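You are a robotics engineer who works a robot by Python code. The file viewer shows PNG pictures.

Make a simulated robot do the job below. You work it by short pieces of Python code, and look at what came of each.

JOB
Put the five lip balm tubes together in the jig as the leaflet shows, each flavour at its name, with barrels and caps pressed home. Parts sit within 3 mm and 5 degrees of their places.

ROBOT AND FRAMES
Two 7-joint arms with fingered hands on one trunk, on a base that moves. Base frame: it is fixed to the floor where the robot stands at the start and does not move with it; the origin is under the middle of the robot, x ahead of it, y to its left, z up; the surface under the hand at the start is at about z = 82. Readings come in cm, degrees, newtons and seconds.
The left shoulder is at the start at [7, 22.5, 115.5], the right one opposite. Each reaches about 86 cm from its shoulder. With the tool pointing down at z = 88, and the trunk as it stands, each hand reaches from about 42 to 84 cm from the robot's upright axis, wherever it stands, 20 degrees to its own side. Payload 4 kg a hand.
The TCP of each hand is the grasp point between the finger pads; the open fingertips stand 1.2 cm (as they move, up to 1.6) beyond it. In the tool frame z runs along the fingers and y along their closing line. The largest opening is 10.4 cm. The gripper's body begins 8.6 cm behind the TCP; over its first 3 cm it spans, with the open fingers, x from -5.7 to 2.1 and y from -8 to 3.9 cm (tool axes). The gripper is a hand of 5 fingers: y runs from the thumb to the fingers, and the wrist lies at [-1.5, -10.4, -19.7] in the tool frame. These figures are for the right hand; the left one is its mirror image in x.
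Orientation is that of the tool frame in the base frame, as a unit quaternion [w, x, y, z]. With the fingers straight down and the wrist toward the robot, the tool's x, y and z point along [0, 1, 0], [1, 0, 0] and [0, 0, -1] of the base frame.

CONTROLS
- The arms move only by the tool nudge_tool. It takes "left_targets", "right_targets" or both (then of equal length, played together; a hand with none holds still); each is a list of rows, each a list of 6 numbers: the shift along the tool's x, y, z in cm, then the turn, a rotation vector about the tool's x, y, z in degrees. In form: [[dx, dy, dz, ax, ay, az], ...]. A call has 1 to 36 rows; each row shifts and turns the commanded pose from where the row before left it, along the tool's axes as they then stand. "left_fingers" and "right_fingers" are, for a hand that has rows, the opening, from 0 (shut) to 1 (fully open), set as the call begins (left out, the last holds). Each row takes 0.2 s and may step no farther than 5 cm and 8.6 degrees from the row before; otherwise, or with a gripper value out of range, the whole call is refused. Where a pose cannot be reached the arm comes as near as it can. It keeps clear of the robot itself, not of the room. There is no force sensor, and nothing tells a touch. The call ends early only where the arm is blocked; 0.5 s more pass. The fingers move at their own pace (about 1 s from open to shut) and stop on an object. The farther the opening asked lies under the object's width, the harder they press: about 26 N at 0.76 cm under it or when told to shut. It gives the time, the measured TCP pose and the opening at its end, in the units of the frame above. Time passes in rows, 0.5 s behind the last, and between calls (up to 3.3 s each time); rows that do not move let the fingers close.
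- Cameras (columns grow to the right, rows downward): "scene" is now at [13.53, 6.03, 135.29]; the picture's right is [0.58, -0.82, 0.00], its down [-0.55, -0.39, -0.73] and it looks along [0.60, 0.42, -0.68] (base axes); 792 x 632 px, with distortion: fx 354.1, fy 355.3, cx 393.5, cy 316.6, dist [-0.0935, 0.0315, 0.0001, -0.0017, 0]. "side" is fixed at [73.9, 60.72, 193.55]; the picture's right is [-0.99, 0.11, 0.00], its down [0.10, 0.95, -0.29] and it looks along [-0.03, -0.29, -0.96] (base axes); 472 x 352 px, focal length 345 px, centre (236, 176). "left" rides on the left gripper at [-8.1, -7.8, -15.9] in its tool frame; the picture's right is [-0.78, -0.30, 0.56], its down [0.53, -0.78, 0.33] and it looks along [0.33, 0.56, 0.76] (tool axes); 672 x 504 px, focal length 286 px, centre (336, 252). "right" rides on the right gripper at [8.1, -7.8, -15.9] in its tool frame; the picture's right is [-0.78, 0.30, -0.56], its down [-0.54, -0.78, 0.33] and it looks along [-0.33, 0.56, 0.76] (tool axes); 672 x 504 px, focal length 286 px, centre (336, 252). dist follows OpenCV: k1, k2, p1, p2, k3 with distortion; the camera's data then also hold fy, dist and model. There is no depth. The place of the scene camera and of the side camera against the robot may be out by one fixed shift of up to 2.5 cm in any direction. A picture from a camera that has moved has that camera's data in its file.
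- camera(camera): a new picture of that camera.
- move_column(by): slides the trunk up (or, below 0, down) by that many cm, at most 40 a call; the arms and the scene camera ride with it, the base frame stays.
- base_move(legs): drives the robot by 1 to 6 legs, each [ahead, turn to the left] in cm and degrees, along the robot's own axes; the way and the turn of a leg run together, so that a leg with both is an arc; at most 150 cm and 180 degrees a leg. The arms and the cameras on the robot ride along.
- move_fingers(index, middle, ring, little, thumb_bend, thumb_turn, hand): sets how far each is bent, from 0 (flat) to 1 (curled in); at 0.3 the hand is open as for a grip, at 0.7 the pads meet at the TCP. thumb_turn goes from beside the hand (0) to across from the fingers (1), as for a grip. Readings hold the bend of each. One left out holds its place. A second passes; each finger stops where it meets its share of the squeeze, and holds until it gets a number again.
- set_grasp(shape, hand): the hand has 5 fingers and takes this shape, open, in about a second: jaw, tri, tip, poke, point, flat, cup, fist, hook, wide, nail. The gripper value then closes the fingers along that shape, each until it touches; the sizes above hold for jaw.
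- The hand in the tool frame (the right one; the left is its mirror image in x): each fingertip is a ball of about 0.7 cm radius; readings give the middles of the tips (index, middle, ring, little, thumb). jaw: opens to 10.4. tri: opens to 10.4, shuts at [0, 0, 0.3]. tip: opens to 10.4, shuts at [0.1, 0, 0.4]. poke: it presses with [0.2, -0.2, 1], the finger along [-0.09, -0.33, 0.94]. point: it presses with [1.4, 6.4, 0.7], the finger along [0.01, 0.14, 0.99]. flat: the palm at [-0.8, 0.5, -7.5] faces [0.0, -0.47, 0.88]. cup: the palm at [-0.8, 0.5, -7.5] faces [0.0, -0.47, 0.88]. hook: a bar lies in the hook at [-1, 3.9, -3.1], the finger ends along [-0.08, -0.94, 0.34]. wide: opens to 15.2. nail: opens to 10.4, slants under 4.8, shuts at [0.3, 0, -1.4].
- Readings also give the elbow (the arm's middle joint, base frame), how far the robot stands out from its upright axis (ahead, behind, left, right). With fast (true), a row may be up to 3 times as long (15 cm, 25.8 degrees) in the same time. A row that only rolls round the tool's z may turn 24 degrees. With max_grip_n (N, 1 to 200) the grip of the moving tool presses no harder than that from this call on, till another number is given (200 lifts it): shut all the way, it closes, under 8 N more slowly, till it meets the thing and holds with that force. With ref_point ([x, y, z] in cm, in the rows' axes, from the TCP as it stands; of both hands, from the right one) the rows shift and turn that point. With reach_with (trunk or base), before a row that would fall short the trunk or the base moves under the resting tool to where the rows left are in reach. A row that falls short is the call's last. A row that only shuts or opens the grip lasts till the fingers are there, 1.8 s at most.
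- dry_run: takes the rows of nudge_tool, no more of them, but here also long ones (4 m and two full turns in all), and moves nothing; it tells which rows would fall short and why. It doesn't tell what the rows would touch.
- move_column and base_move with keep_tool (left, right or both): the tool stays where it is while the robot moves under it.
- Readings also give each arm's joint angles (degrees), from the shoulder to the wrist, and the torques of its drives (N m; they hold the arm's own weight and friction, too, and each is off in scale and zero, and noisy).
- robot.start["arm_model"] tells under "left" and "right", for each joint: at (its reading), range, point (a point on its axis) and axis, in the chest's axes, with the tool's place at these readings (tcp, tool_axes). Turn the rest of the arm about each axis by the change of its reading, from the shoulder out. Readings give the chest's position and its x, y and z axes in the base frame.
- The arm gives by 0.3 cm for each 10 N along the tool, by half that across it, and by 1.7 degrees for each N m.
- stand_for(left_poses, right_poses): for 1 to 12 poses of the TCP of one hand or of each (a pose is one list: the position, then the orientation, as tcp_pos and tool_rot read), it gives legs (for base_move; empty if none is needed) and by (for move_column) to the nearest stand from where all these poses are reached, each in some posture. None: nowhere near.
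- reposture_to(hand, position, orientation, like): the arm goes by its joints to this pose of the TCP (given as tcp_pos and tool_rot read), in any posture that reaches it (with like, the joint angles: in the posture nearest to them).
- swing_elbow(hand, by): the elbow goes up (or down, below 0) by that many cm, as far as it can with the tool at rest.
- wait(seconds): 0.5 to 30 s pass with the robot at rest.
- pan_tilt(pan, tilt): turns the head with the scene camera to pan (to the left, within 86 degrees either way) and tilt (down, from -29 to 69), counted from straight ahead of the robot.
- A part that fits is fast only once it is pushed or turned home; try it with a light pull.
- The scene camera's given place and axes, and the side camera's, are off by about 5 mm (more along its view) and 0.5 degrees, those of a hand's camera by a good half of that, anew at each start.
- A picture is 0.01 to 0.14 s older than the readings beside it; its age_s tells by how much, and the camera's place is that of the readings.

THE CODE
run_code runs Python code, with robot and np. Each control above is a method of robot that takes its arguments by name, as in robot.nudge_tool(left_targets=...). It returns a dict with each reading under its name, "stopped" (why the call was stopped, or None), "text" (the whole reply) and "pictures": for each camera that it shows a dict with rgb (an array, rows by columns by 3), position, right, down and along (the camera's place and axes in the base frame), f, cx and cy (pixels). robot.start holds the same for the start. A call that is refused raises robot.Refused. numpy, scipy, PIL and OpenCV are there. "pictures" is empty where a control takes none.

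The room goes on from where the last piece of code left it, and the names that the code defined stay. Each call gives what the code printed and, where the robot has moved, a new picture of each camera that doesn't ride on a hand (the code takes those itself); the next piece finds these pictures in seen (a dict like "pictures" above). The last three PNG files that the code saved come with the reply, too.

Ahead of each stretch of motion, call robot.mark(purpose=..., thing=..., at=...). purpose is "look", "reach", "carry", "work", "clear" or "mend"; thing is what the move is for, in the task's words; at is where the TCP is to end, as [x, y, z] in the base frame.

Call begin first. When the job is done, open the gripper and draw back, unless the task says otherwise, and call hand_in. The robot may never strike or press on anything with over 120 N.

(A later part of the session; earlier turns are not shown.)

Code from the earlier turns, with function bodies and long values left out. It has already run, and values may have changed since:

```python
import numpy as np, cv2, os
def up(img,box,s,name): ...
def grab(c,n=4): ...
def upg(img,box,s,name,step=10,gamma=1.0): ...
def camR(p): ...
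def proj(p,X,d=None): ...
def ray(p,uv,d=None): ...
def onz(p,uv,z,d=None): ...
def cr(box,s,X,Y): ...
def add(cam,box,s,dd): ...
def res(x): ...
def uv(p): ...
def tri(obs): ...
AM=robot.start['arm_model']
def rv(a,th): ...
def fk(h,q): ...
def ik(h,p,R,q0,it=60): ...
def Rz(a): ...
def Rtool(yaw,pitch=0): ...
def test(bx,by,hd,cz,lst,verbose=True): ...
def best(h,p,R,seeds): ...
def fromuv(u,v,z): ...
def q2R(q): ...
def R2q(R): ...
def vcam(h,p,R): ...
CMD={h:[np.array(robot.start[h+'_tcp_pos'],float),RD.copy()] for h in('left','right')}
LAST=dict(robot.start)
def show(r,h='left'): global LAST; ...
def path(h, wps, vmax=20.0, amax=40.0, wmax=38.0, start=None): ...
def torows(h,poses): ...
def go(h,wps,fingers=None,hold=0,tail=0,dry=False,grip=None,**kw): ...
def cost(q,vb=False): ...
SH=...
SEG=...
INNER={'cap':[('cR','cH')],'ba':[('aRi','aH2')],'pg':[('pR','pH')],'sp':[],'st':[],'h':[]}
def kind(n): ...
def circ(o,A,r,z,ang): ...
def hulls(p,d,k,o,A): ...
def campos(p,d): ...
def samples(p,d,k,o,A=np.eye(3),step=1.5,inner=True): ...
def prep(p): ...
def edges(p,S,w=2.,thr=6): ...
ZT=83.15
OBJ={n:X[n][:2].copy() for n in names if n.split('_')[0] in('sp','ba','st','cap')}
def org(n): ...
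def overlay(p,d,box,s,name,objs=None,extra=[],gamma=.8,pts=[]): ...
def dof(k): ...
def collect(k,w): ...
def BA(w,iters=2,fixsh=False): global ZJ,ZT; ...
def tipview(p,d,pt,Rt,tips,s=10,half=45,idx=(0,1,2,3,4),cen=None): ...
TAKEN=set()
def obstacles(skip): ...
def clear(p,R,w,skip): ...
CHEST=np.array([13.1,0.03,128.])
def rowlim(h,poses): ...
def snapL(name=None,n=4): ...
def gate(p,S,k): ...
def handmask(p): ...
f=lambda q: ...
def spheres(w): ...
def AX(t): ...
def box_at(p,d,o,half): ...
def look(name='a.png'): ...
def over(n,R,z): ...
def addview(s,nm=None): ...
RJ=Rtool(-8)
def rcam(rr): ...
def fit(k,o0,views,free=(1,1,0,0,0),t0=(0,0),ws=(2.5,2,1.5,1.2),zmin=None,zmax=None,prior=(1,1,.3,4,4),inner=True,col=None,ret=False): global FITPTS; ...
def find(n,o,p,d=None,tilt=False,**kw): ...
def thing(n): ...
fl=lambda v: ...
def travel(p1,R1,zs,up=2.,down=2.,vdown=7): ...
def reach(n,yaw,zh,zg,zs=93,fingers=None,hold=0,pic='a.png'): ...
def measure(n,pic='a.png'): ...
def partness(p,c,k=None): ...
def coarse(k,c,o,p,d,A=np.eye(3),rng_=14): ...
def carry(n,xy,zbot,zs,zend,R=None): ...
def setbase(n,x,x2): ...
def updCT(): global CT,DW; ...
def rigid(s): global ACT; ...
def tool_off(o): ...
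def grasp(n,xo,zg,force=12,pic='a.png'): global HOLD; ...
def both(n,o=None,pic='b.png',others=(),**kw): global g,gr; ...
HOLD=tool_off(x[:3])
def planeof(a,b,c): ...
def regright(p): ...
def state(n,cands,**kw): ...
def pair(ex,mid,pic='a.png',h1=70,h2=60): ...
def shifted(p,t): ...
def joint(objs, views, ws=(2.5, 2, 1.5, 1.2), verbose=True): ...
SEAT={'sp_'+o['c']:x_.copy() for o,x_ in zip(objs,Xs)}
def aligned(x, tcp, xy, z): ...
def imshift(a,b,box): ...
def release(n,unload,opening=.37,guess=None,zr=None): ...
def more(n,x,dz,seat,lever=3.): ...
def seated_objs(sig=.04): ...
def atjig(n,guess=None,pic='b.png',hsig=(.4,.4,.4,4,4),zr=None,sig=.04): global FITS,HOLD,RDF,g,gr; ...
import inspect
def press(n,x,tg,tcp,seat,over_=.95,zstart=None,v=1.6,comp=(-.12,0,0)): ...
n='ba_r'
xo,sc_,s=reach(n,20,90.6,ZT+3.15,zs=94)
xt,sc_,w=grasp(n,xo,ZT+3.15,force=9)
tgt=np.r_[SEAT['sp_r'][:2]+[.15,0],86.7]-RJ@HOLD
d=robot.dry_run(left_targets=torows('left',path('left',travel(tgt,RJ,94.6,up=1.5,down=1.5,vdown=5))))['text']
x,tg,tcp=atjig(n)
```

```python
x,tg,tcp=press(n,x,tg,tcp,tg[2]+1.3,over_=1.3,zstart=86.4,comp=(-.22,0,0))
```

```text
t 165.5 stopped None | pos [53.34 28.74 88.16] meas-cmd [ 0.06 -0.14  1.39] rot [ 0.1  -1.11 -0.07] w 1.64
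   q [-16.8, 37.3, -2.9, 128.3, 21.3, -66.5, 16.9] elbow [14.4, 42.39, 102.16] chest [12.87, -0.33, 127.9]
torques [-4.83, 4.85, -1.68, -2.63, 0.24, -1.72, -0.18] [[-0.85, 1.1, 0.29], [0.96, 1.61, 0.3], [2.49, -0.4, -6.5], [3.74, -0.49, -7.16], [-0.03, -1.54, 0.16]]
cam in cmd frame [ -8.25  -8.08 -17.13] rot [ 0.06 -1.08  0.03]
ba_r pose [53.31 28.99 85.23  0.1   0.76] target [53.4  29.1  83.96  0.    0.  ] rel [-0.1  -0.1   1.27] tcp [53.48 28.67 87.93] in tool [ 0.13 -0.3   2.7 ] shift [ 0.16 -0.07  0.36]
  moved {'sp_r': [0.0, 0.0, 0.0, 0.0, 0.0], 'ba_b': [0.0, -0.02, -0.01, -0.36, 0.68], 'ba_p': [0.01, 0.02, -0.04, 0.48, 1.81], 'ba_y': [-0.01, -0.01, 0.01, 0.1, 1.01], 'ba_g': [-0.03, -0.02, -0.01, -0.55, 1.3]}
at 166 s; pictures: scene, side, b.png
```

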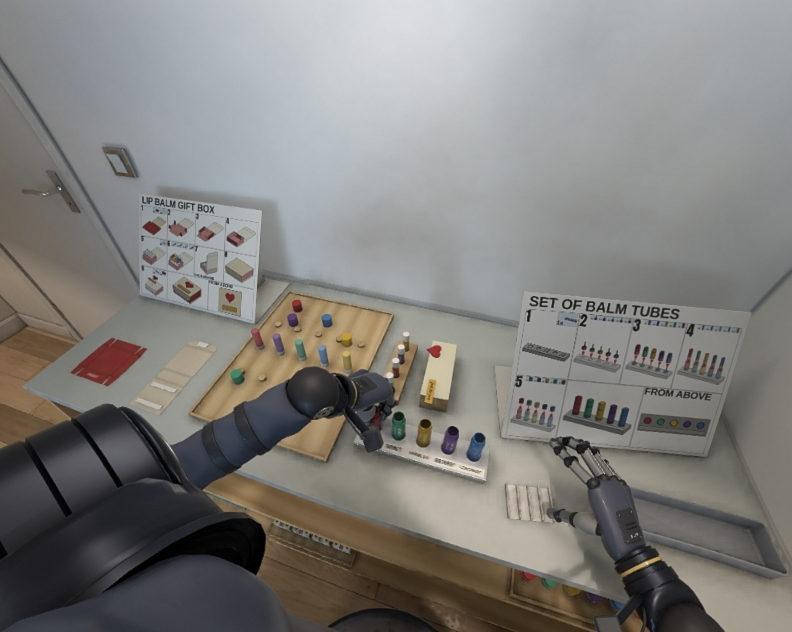

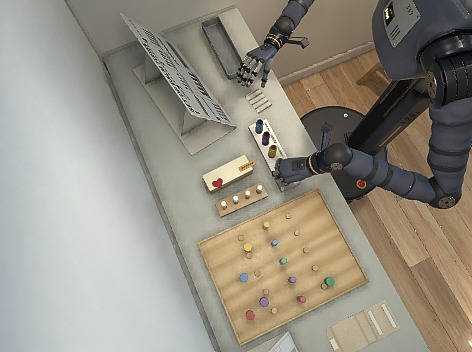

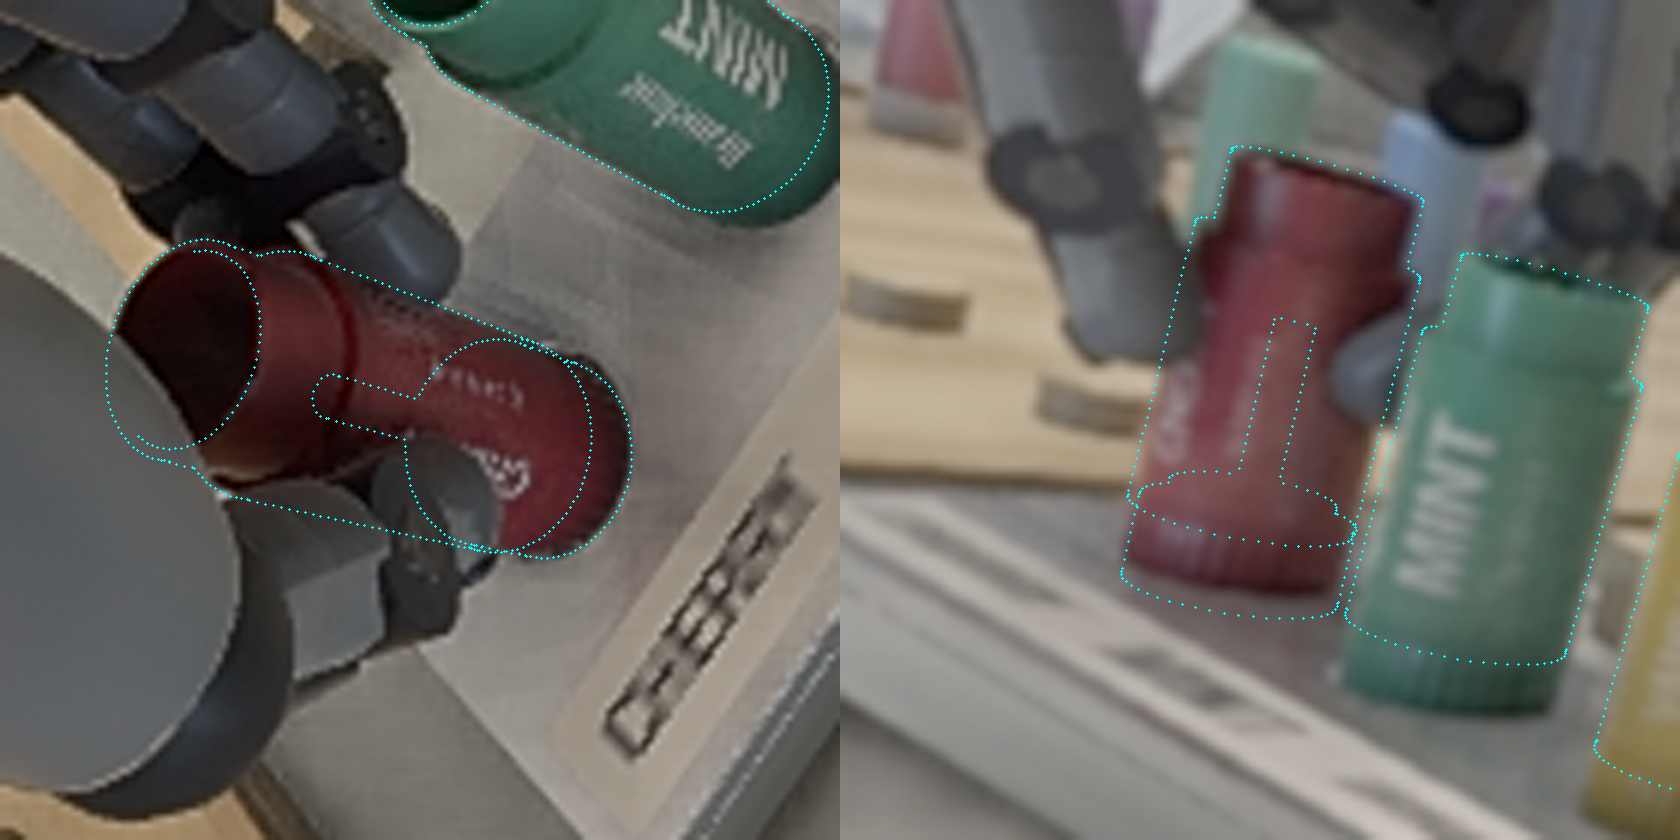

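```python
x=release(n,1.1,guess=np.r_[x[:3],0,0]); SEAT[n]=x.copy()
print(LAST['trunk travel left (down, up)'], np.array(AM['left']['range']).tolist())
for c in 'bpygr':
    for yaw in (-8,-20):
        out=[]
        for z in (91.7,96.7,98.2):
            q,e,m=ik('left',np.r_[SEAT['sp_'+c][:2],z]-CHEST,Rtool(yaw),[-10.9, 34.9, -8.9, 126.5, 21.3, -67.5, 20.6]);out.append((z,round(e,2),round(m,1)))
        print(c,yaw,out,q.round(0))
for c in 'bpygr':
    m='st_'+c
    for yaw in (-8,):
        R=Rtool(yaw);p=over(m,R,ZT+5.35);q,e,mm=ik('left',np.r_[p[:2],97]-CHEST,R,[10,30,-10,90,30,-60,0]);print(m,yaw,p.round(1),clear(p,R,3.9,TAKEN|{m}),round(e,2),round(mm,1))
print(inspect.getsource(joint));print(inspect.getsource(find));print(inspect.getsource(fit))
```

```text
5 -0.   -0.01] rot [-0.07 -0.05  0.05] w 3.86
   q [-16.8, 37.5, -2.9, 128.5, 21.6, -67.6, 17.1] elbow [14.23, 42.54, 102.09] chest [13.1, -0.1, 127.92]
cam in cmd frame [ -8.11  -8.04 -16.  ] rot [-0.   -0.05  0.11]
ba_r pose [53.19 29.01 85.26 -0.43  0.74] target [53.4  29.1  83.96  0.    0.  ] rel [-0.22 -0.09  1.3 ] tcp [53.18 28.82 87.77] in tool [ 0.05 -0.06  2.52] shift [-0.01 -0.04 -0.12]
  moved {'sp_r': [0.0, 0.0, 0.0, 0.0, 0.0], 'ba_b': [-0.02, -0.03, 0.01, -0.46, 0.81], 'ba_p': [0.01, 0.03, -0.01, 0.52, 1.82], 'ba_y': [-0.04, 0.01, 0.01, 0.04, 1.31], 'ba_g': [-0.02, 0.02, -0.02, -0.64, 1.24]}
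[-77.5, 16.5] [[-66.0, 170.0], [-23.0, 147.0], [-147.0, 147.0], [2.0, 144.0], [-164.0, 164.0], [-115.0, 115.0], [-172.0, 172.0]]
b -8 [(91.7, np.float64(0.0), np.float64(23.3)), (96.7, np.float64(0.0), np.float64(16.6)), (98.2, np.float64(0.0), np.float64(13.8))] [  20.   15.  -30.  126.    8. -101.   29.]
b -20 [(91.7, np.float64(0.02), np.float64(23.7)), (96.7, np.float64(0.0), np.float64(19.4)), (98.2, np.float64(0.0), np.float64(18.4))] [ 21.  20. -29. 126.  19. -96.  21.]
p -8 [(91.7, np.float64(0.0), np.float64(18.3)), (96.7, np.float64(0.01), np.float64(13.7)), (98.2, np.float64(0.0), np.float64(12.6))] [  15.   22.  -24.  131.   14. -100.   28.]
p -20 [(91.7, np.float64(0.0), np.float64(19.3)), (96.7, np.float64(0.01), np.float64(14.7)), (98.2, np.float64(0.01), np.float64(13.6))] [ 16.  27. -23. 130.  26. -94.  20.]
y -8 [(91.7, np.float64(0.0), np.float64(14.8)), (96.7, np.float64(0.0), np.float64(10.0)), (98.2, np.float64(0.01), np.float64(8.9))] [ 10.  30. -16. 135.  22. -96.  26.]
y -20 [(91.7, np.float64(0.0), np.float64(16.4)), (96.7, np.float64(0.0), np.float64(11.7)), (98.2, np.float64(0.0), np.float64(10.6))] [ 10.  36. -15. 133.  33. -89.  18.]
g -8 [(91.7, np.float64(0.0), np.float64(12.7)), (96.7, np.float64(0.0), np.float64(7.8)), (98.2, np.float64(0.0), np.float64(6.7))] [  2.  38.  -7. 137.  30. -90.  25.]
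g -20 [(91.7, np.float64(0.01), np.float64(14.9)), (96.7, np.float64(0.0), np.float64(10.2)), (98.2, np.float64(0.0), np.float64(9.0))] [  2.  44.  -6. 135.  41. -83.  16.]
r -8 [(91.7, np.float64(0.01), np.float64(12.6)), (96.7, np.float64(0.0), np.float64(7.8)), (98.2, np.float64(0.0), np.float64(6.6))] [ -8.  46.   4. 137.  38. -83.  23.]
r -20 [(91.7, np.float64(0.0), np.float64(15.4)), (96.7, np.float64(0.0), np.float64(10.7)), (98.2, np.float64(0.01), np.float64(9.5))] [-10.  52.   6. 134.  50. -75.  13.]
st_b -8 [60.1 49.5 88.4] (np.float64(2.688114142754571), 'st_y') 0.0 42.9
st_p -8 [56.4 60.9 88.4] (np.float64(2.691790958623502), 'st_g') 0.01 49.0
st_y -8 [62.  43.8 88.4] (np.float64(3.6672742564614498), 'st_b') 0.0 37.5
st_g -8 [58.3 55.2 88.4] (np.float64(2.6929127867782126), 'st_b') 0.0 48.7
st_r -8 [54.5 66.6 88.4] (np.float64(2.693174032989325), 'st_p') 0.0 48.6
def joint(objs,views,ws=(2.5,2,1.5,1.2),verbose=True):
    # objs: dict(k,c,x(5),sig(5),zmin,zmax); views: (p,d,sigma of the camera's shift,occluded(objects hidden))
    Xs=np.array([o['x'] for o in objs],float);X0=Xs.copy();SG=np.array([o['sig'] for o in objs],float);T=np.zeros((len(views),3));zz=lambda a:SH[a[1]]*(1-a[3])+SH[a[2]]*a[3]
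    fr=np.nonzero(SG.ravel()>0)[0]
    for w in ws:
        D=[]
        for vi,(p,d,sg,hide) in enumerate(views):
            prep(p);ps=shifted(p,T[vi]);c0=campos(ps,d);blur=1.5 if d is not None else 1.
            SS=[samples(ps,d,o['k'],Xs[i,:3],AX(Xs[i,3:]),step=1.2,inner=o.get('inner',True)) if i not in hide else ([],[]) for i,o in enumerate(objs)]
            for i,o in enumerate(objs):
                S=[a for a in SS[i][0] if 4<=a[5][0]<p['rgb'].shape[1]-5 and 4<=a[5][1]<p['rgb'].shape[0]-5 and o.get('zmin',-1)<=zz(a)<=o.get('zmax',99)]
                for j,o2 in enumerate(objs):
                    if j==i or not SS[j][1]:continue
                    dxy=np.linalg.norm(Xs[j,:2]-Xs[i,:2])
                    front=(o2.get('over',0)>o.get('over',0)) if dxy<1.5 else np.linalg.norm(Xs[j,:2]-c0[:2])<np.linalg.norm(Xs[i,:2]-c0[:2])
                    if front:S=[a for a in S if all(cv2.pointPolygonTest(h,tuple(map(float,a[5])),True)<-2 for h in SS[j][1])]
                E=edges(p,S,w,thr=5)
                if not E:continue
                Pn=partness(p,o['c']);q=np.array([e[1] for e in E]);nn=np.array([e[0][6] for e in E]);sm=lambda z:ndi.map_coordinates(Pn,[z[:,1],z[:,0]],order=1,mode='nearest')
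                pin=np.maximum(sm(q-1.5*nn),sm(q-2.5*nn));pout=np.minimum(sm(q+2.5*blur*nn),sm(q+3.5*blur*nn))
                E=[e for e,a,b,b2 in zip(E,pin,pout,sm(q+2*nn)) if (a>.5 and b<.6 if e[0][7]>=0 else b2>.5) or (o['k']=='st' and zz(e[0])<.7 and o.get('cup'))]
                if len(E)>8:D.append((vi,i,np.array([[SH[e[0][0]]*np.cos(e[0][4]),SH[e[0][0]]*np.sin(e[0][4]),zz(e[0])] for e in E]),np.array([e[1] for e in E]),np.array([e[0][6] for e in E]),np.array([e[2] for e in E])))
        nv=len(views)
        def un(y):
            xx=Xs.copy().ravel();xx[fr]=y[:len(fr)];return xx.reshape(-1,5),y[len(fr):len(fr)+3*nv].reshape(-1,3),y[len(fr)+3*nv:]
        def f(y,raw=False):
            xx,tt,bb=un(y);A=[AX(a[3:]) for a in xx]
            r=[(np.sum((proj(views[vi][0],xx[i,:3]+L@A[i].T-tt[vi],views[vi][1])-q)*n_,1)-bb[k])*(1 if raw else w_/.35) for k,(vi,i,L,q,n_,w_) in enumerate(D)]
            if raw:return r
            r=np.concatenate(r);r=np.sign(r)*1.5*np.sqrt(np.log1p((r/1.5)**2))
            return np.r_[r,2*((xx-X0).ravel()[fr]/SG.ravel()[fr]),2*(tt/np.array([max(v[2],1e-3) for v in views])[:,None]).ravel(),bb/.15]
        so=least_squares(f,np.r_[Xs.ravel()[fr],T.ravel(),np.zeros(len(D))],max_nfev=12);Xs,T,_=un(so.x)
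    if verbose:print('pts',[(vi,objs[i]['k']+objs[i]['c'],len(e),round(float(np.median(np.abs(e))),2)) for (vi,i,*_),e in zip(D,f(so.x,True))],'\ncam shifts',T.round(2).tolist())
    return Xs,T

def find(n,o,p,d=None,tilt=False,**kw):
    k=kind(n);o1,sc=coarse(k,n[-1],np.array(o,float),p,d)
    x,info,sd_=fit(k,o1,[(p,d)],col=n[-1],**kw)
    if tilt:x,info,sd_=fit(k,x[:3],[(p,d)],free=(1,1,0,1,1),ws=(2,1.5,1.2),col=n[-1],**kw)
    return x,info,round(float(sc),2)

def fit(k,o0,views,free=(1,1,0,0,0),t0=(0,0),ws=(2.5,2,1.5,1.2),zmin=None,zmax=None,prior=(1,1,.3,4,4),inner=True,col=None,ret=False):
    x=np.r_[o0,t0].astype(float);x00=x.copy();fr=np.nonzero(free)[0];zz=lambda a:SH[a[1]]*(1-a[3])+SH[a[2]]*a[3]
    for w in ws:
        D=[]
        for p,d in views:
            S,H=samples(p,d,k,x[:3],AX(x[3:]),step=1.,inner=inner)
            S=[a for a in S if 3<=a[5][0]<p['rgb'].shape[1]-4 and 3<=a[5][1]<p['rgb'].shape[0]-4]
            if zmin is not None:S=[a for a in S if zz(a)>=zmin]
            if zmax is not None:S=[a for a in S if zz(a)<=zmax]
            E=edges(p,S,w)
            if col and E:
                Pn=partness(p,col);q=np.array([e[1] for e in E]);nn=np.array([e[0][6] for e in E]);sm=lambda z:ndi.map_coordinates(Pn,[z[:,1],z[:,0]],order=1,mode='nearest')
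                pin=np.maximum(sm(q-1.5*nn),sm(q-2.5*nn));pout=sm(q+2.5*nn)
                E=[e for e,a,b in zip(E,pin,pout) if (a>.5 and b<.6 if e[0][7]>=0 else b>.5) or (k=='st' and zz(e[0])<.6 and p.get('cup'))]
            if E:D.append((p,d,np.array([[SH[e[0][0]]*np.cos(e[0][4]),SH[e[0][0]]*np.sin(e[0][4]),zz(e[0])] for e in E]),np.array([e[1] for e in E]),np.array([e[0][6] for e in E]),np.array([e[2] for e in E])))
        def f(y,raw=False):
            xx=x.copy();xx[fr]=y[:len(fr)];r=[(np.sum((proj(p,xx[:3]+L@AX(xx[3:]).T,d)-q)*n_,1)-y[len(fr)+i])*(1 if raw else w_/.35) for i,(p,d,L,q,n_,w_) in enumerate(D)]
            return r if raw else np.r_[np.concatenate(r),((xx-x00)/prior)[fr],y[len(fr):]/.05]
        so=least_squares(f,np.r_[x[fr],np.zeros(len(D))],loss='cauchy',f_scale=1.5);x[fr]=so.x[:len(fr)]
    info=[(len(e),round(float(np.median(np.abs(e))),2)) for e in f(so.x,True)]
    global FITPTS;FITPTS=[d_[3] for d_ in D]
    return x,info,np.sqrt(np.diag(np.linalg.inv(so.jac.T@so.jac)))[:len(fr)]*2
at 168 s; pictures: scene, side, b.png
```

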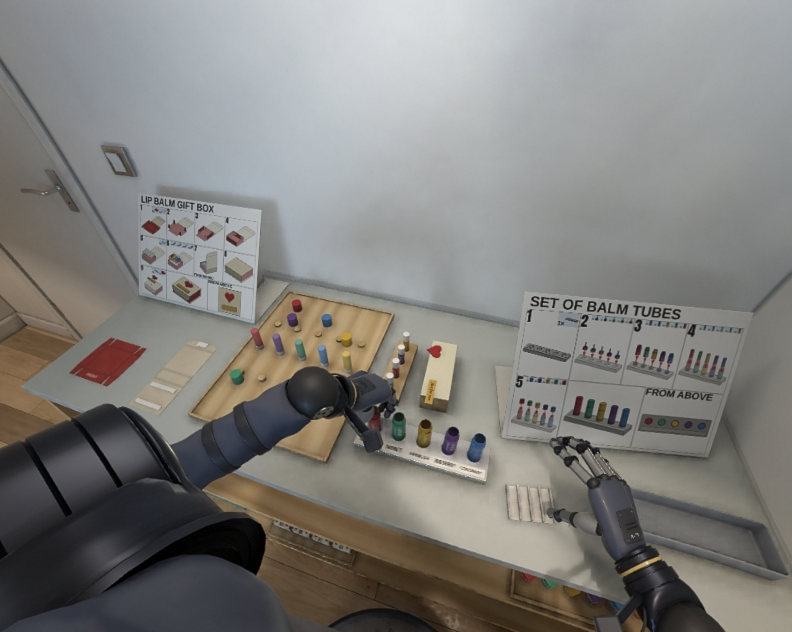

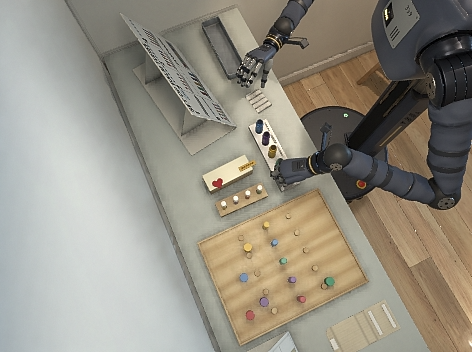

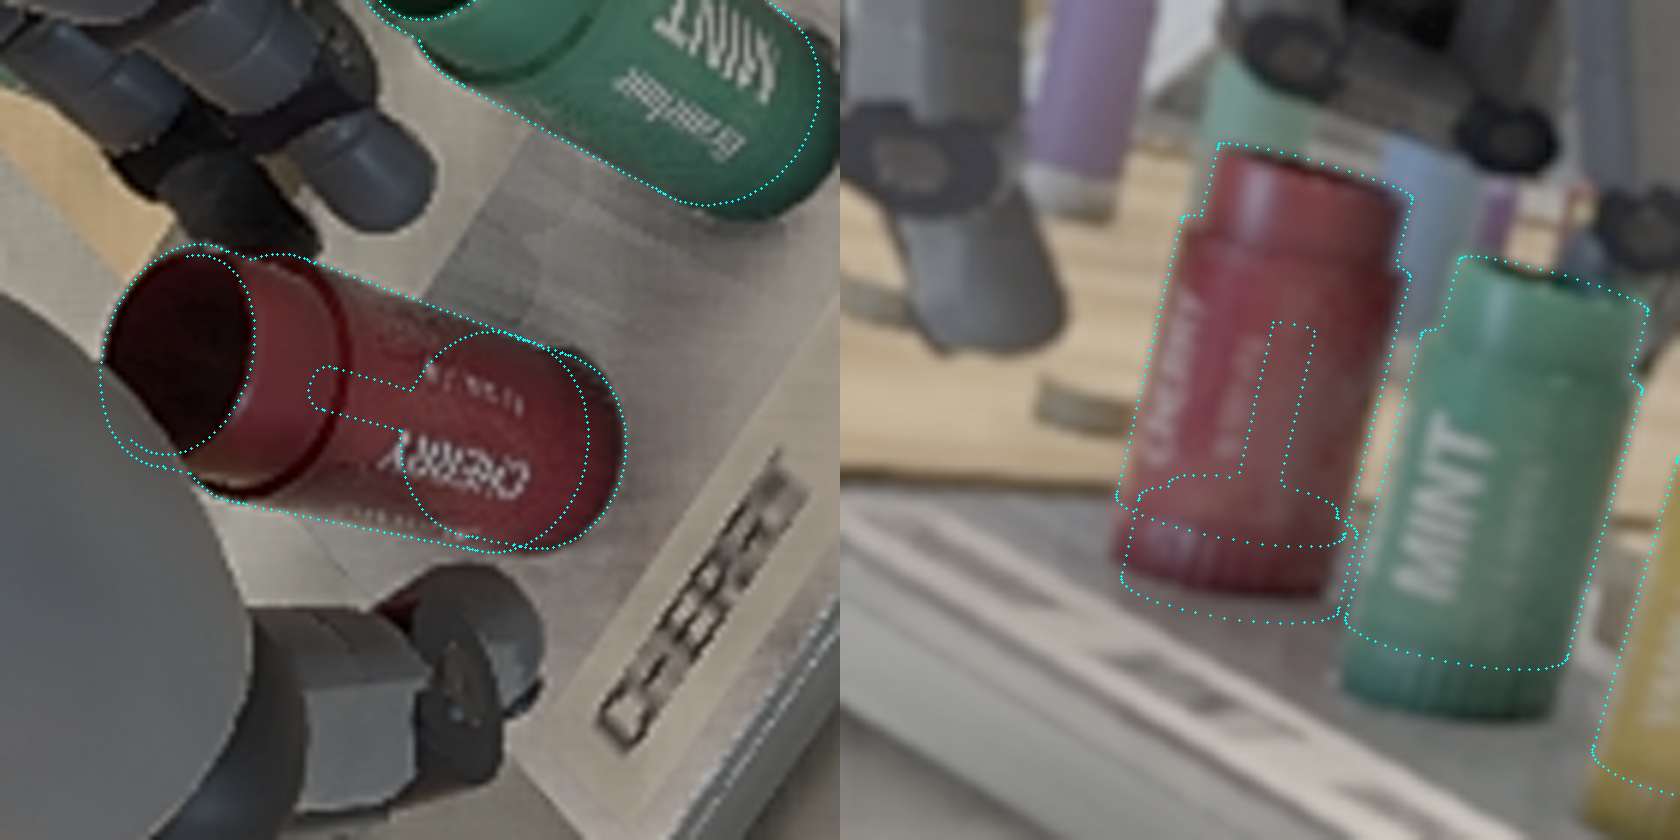

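```python
n='st_b'
xo,sc_,s=reach(n,-8,91.2,ZT+5.35,zs=94)
g=rigid(s)
print(find(n,xo,g,zmin=1.1))
```

```text
t 170.7 stopped None | pos [60.13 49.34 91.31] meas-cmd [-0.01 -0.12  0.11] rot [-0.01 -0.16 -0.19] w 3.86
   q [-8.7, 52.6, 14.8, 97.1, 61.4, -61.0, -12.9] elbow [19.06, 48.88, 108.34] chest [13.16, -0.0, 128.01]
cam in cmd frame [ -8.06  -8.13 -16.01] rot [ 0.02 -0.13 -0.16]
st_b found [60.65 49.88 83.09] shift [0.53 0.39] [(110, 0.08)] 0.64 tool [0.51 0.52 8.15]
(array([60.21, 49.54, 83.09,  0.  ,  0.  ]), [(114, 0.11)], 0.67)
at 171 s; pictures: scene, side, a.png
```

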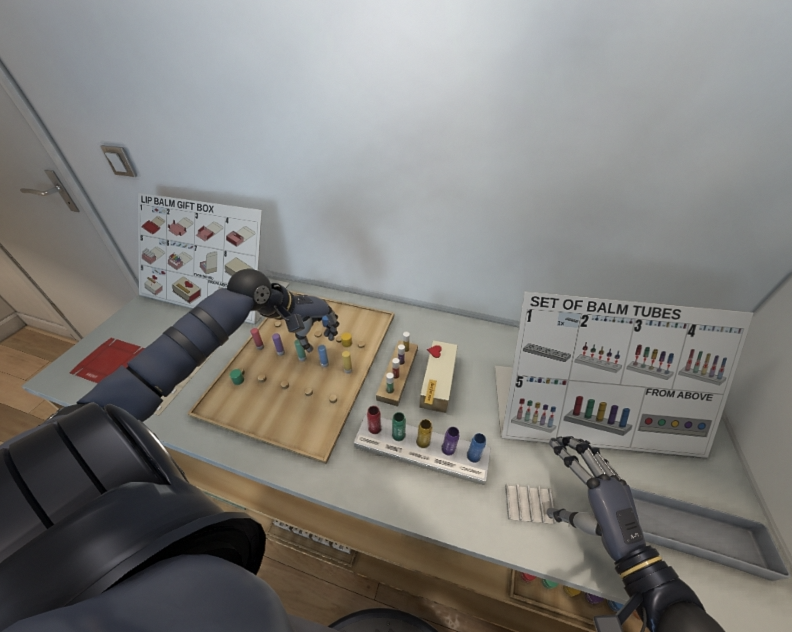

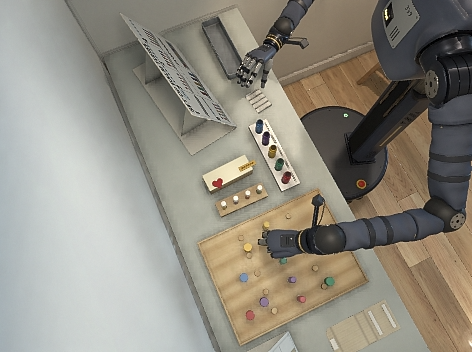

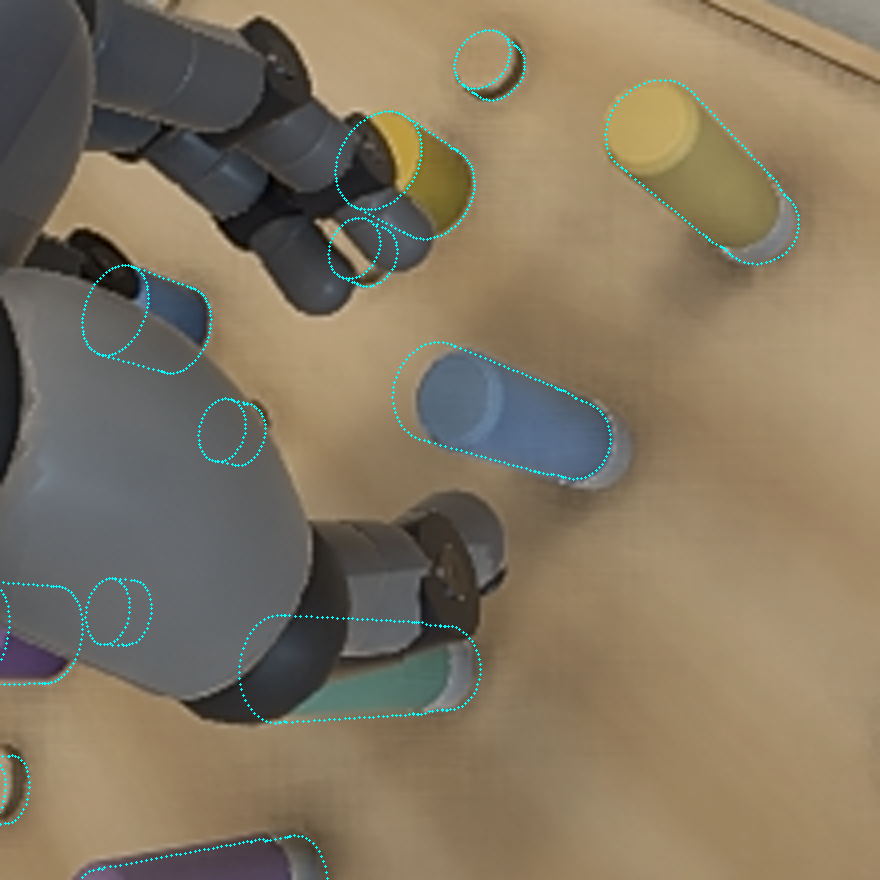

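```python
print(SEG,INNER)
SEG['sb']=[s_ for s_ in SEG['st'] if s_[0]=='sR2'];INNER['sb']=[]
samples0=samples;coarse0=coarse
def samples(p,d,k,o,A=np.eye(3),step=1.5,inner=True):
    if k!='st':return samples0(p,d,k,o,A,step,inner)
    S1,_=samples0(p,d,'sb',o,A,step,False);S0,H=samples0(p,d,'st',o,A,step,False)
    return S1+[a for a in S0 if a[0]=='sR'],H
def coarse(k,*a,**kw):return coarse0('sb' if k=='st' else k,*a,**kw)
xo,sc_,s=measure(n)
g=rigid(s)
for m in ('st_y','st_b'):print(m,find(m,org(m),g),OBJ[m], fit('st',org(m),[(g,None)],free=(1,1,1,0,0),col=m[-1]))
```

```text
{'sp': [('bR', 'z0', 'bH'), ('bR2', 'bH', 'bH2'), ('bR3', 'bH2', 'bH3')], 'ba': [('aR', 'z0', 'aH'), ('aR2', 'aH', 'aH2')], 'st': [('sR', 'z0', 'sH'), ('sR2', 'sH', 'sH2')], 'cap': [('cR', 'z0', 'cH')], 'pg': [('pR', 'z0', 'pH')], 'h': [('hR', 'z0', 'z0')]} {'cap': [('cR', 'cH')], 'ba': [('aRi', 'aH2')], 'pg': [('pR', 'pH')], 'sp': [], 'st': [], 'h': []}
cam in cmd frame [ -8.06  -8.13 -16.01] rot [ 0.02 -0.13 -0.16]
st_b found [60.21 49.54 83.09] shift [0.09 0.05] [(148, 0.11)] 0.69 tool [0.1  0.14 8.15]
st_y (array([62.06, 43.85, 83.09,  0.  ,  0.  ]), [(147, 0.18)], 0.67) [61.99 43.79] (array([62.09, 43.86, 83.04,  0.  ,  0.  ]), [(147, 0.19)], array([0.08, 0.01, 0.15]))
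st_b (array([60.21, 49.54, 83.09,  0.  ,  0.  ]), [(148, 0.11)], 0.69) [60.11 49.49] (array([60.22, 49.55, 83.05,  0.  ,  0.  ]), [(148, 0.1)], array([0.07, 0.05, 0.15]))
at 171 s; pictures: a.png
```

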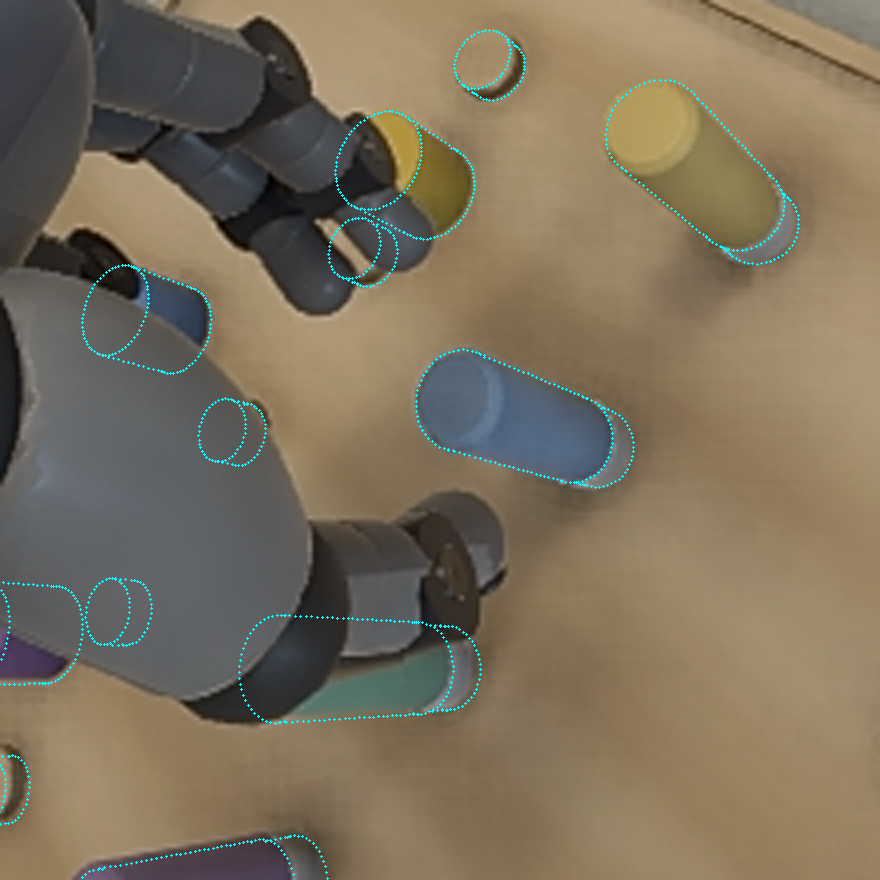

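```python
xt,sc_,w=grasp(n,xo,ZT+5.3,force=6)
```

```text
t 172.0 stopped None | pos [60.2  49.47 88.63] meas-cmd [-0.13 -0.04  0.24] rot [ 0.    0.   -0.03] w 3.86
   q [-7.6, 50.7, 12.1, 93.7, 60.3, -58.0, -15.2] elbow [19.48, 48.32, 107.38] chest [13.15, -0.0, 128.01]
t 173.5 stopped None | pos [60.21 49.46 88.67] meas-cmd [-0.12 -0.05  0.28] rot [-0.01 -0.16 -0.03] w 1.25
   q [-7.6, 50.7, 12.1, 93.7, 60.3, -58.0, -15.2] elbow [19.48, 48.32, 107.38] chest [13.14, -0.01, 128.01]
cam in cmd frame [ -8.14  -7.97 -15.97] rot [-0.06 -0.15 -0.06]
st_b held [ 0.07 -0.27  5.31] tilt [-0.37 -1.74] [(142, 0.14)] 0.55 tips [[-0.89, 1.08, 0.32], [0.86, 1.14, 0.44], [-0.04, -1.73, 0.31]]
at 173 s; pictures: scene, side, a.png
```

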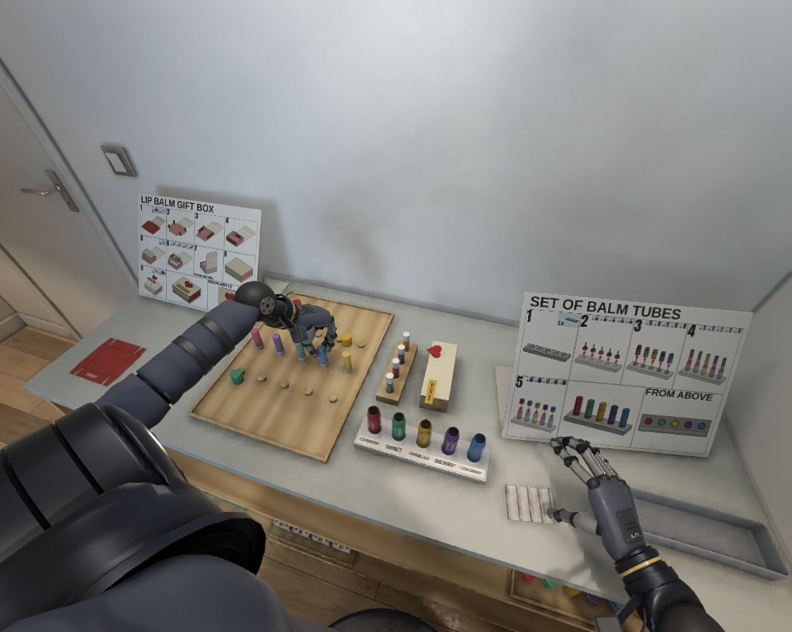

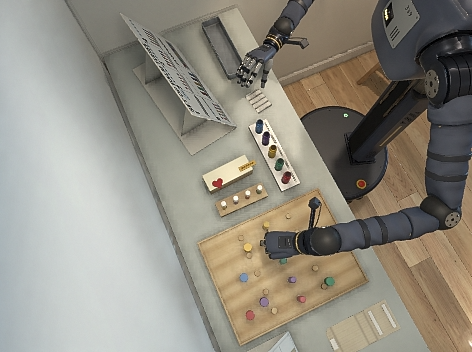

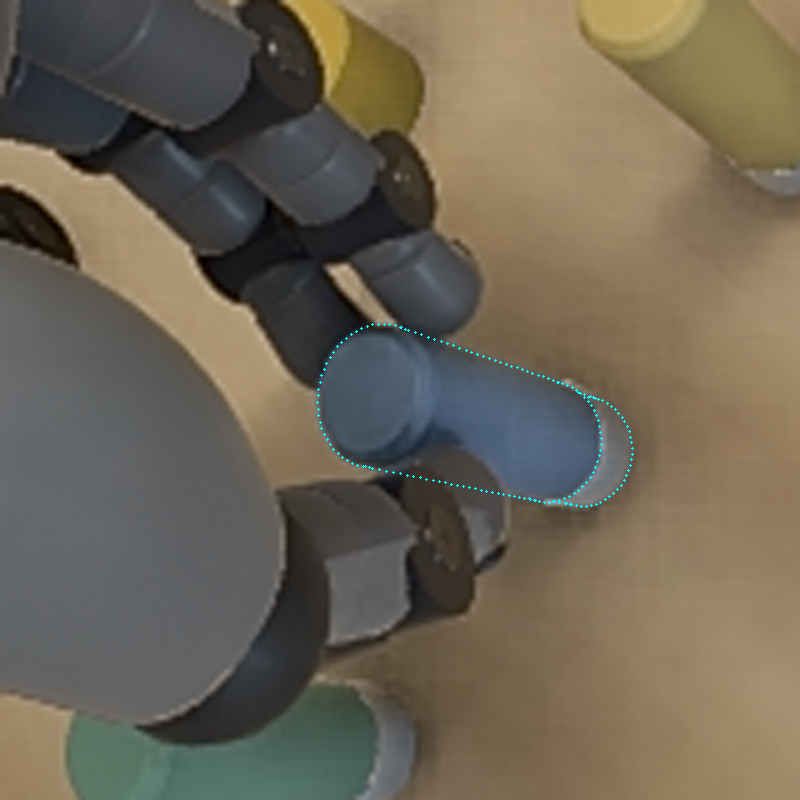

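```python
def topof(m,X=None):
    X=SEAT[m] if X is None else X;return X[:3]+AX(X[3:])[:,2]*SH['aH2']
def carry2(n,xy,zbot,zs,zend,R=None,rad=3,dry=False):
    R=RJ if R is None else R;tgt=np.r_[xy,zbot]-R@HOLD;p0=CMD['left'][0];zt=max(zs,tgt[2]+1.2)
    w=[(p0+[0,0,1.5],None,0,6),(np.r_[p0[:2],zs],None,rad,15),(np.r_[tgt[:2],zt],R,1.1),(tgt,R,0,5)]
    d=robot.dry_run(left_targets=torows('left',path('left',w)))['text'];assert 'every row' in d,d
    if dry:return
    robot.mark(purpose='carry',thing=thing(n),at=fl([tgt[0],tgt[1],zend+HOLD[2]]))
    r=go('left',w);assert not r['stopped']
print(topof('ba_b'))
carry2(n,topof('ba_b')[:2]+[.1,.1],91.2,97.8,86.3)
x,tg,tcp=atjig(n)
print('rim',topof('ba_b',tg),'foot - rim',x[:3]-topof('ba_b',tg))
```

```text
[59.79 10.08 90.73]
t 177.4 stopped None | pos [59.98  9.99 96.68] meas-cmd [-0.18 -0.08  0.17] rot [ 0.    0.   -0.03] w 1.1
   q [23.0, 22.1, -36.9, 124.5, 12.2, -96.4, 37.0] elbow [33.84, 33.79, 99.85] chest [13.11, 0.06, 127.99]
cam in cmd frame [ -8.13  -7.97 -16.04] rot [-0.07 -0.19 -0.05]
st_b pose [60.12 10.18 91.18  0.07 -0.55] target [59.75 10.07 85.15 -0.27  0.67] rel [0.37 0.11 6.04] tcp [60.08  9.89 96.74] in tool [ 0.29 -0.01  5.55] shift [-0.07 -0.11  0.16]
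  moved {'ba_b': [0.01, -0.01, 0.0, -0.27, 0.67], 'ba_p': [0.01, -0.02, -0.01, -0.12, 2.03], 'ba_y': [0.02, -0.03, 0.01, -0.93, 0.79], 'ba_g': [0.03, -0.01, 0.01, -1.76, 0.91], 'ba_r': [0.03, 0.02, -0.0, -0.92, 0.78]}
rim [59.81 10.1  90.74] foot - rim [0.31 0.08 0.45]
at 177 s; pictures: scene, side, b.png
```

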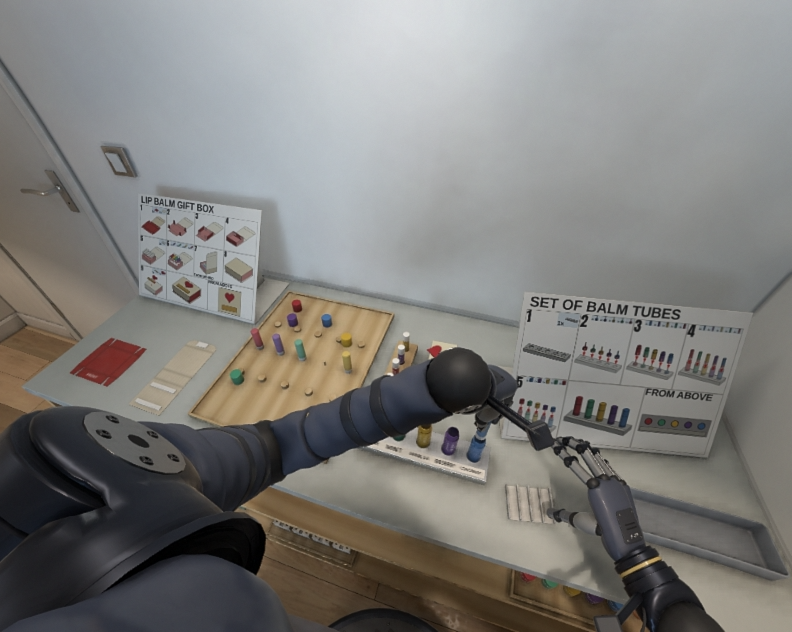

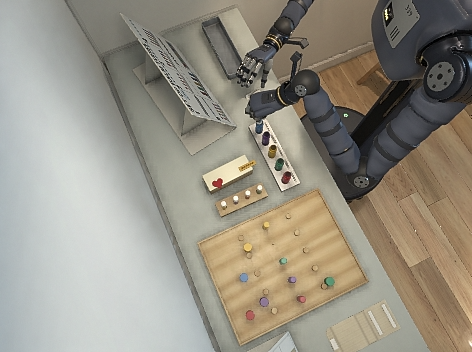

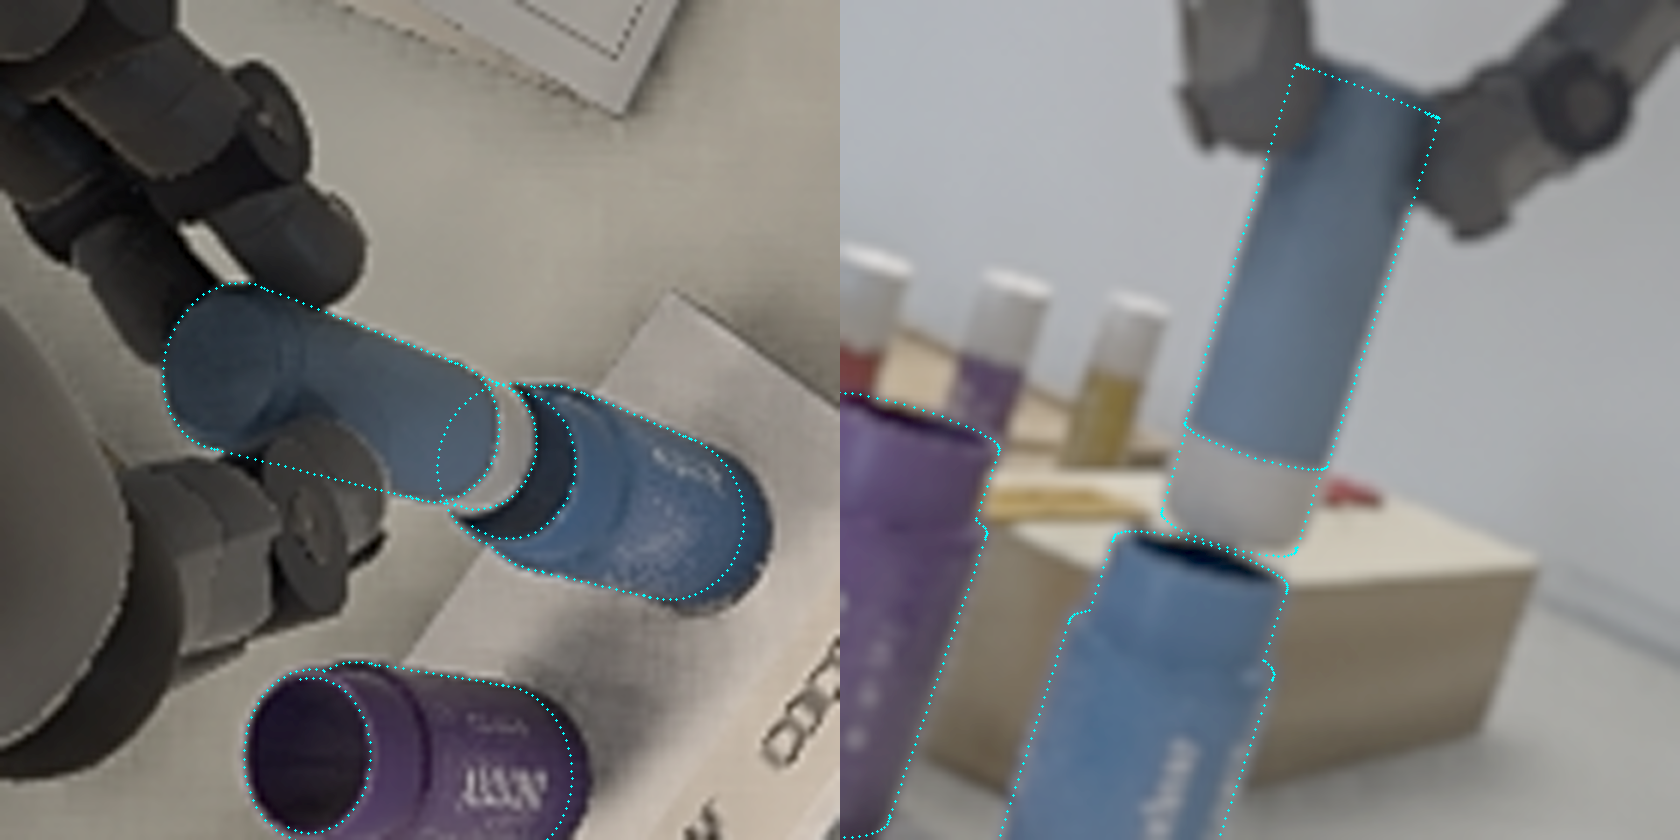

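```python
def aligned2(x,tcp,foot,tilt):
    # commanded pose that puts the held part's foot at 'foot' with the given tilt
    Rc=AX(tilt)@AX(x[3:]).T;p0,R0=CMD['left']
    return p0+(foot+Rc@(tcp-x[:3]))-tcp,Rc@R0
def axis_at(tg,z):
    a=AX(tg[3:])[:,2];return tg[:3]+a*(z-tg[2])/a[2]
def stepto(n,x,tg,tcp,z,tilt=None,v=2.,tail=0,ztg=None):
    tilt=x[3:] if tilt is None else tilt
    f=axis_at(tg,z);p,R=aligned2(x,tcp,f,tilt)
    r=go('left',[(p,R,0,v)],amax=8,wmax=10,vmax=4,tail=tail);assert not r['stopped']
    x,tg,tcp=atjig(n,np.r_[f,tilt],hsig=(.2,.2,.2,2,2));print('foot - axis',(x[:3]-axis_at(tg,x[2]))[:2],'over rim',x[2]-topof(0,tg)[2]);return x,tg,tcp
x,tg,tcp=stepto(n,x,tg,tcp,90.85,tilt=np.array([0,.3]))
```

```text
t 178.3 stopped None | pos [59.84 10.02 96.23] meas-cmd [-0.09  0.03  0.05] rot [ 0.11 -0.36 -0.03] w 1.07
   q [22.6, 22.1, -37.1, 124.3, 12.3, -96.5, 37.1] elbow [33.53, 34.16, 100.11] chest [13.12, 0.04, 127.99]
cam in cmd frame [ -8.17  -8.17 -15.9 ] rot [ 0.14 -0.32 -0.04]
st_b pose [59.68 10.03 90.97 -0.45 -0.13] target [59.74 10.05 85.15 -0.28  0.58] rel [-0.06 -0.02  5.82] tcp [59.8   9.89 96.32] in tool [ 0.13 -0.09  5.34] shift [-0.02 -0.07  0.13]
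  moved {'ba_b': [-0.0, -0.02, 0.01, -0.28, 0.58], 'ba_p': [0.0, -0.01, -0.0, -0.14, 2.23], 'ba_y': [0.0, -0.02, 0.01, -1.02, 1.1], 'ba_g': [0.04, 0.01, 0.0, -2.1, 0.94], 'ba_r': [0.04, 0.03, 0.0, -1.36, 0.75]}
foot - axis [-0.11 -0.05] over rim 0.22971561830819098
at 178 s; pictures: scene, side, b.png
```

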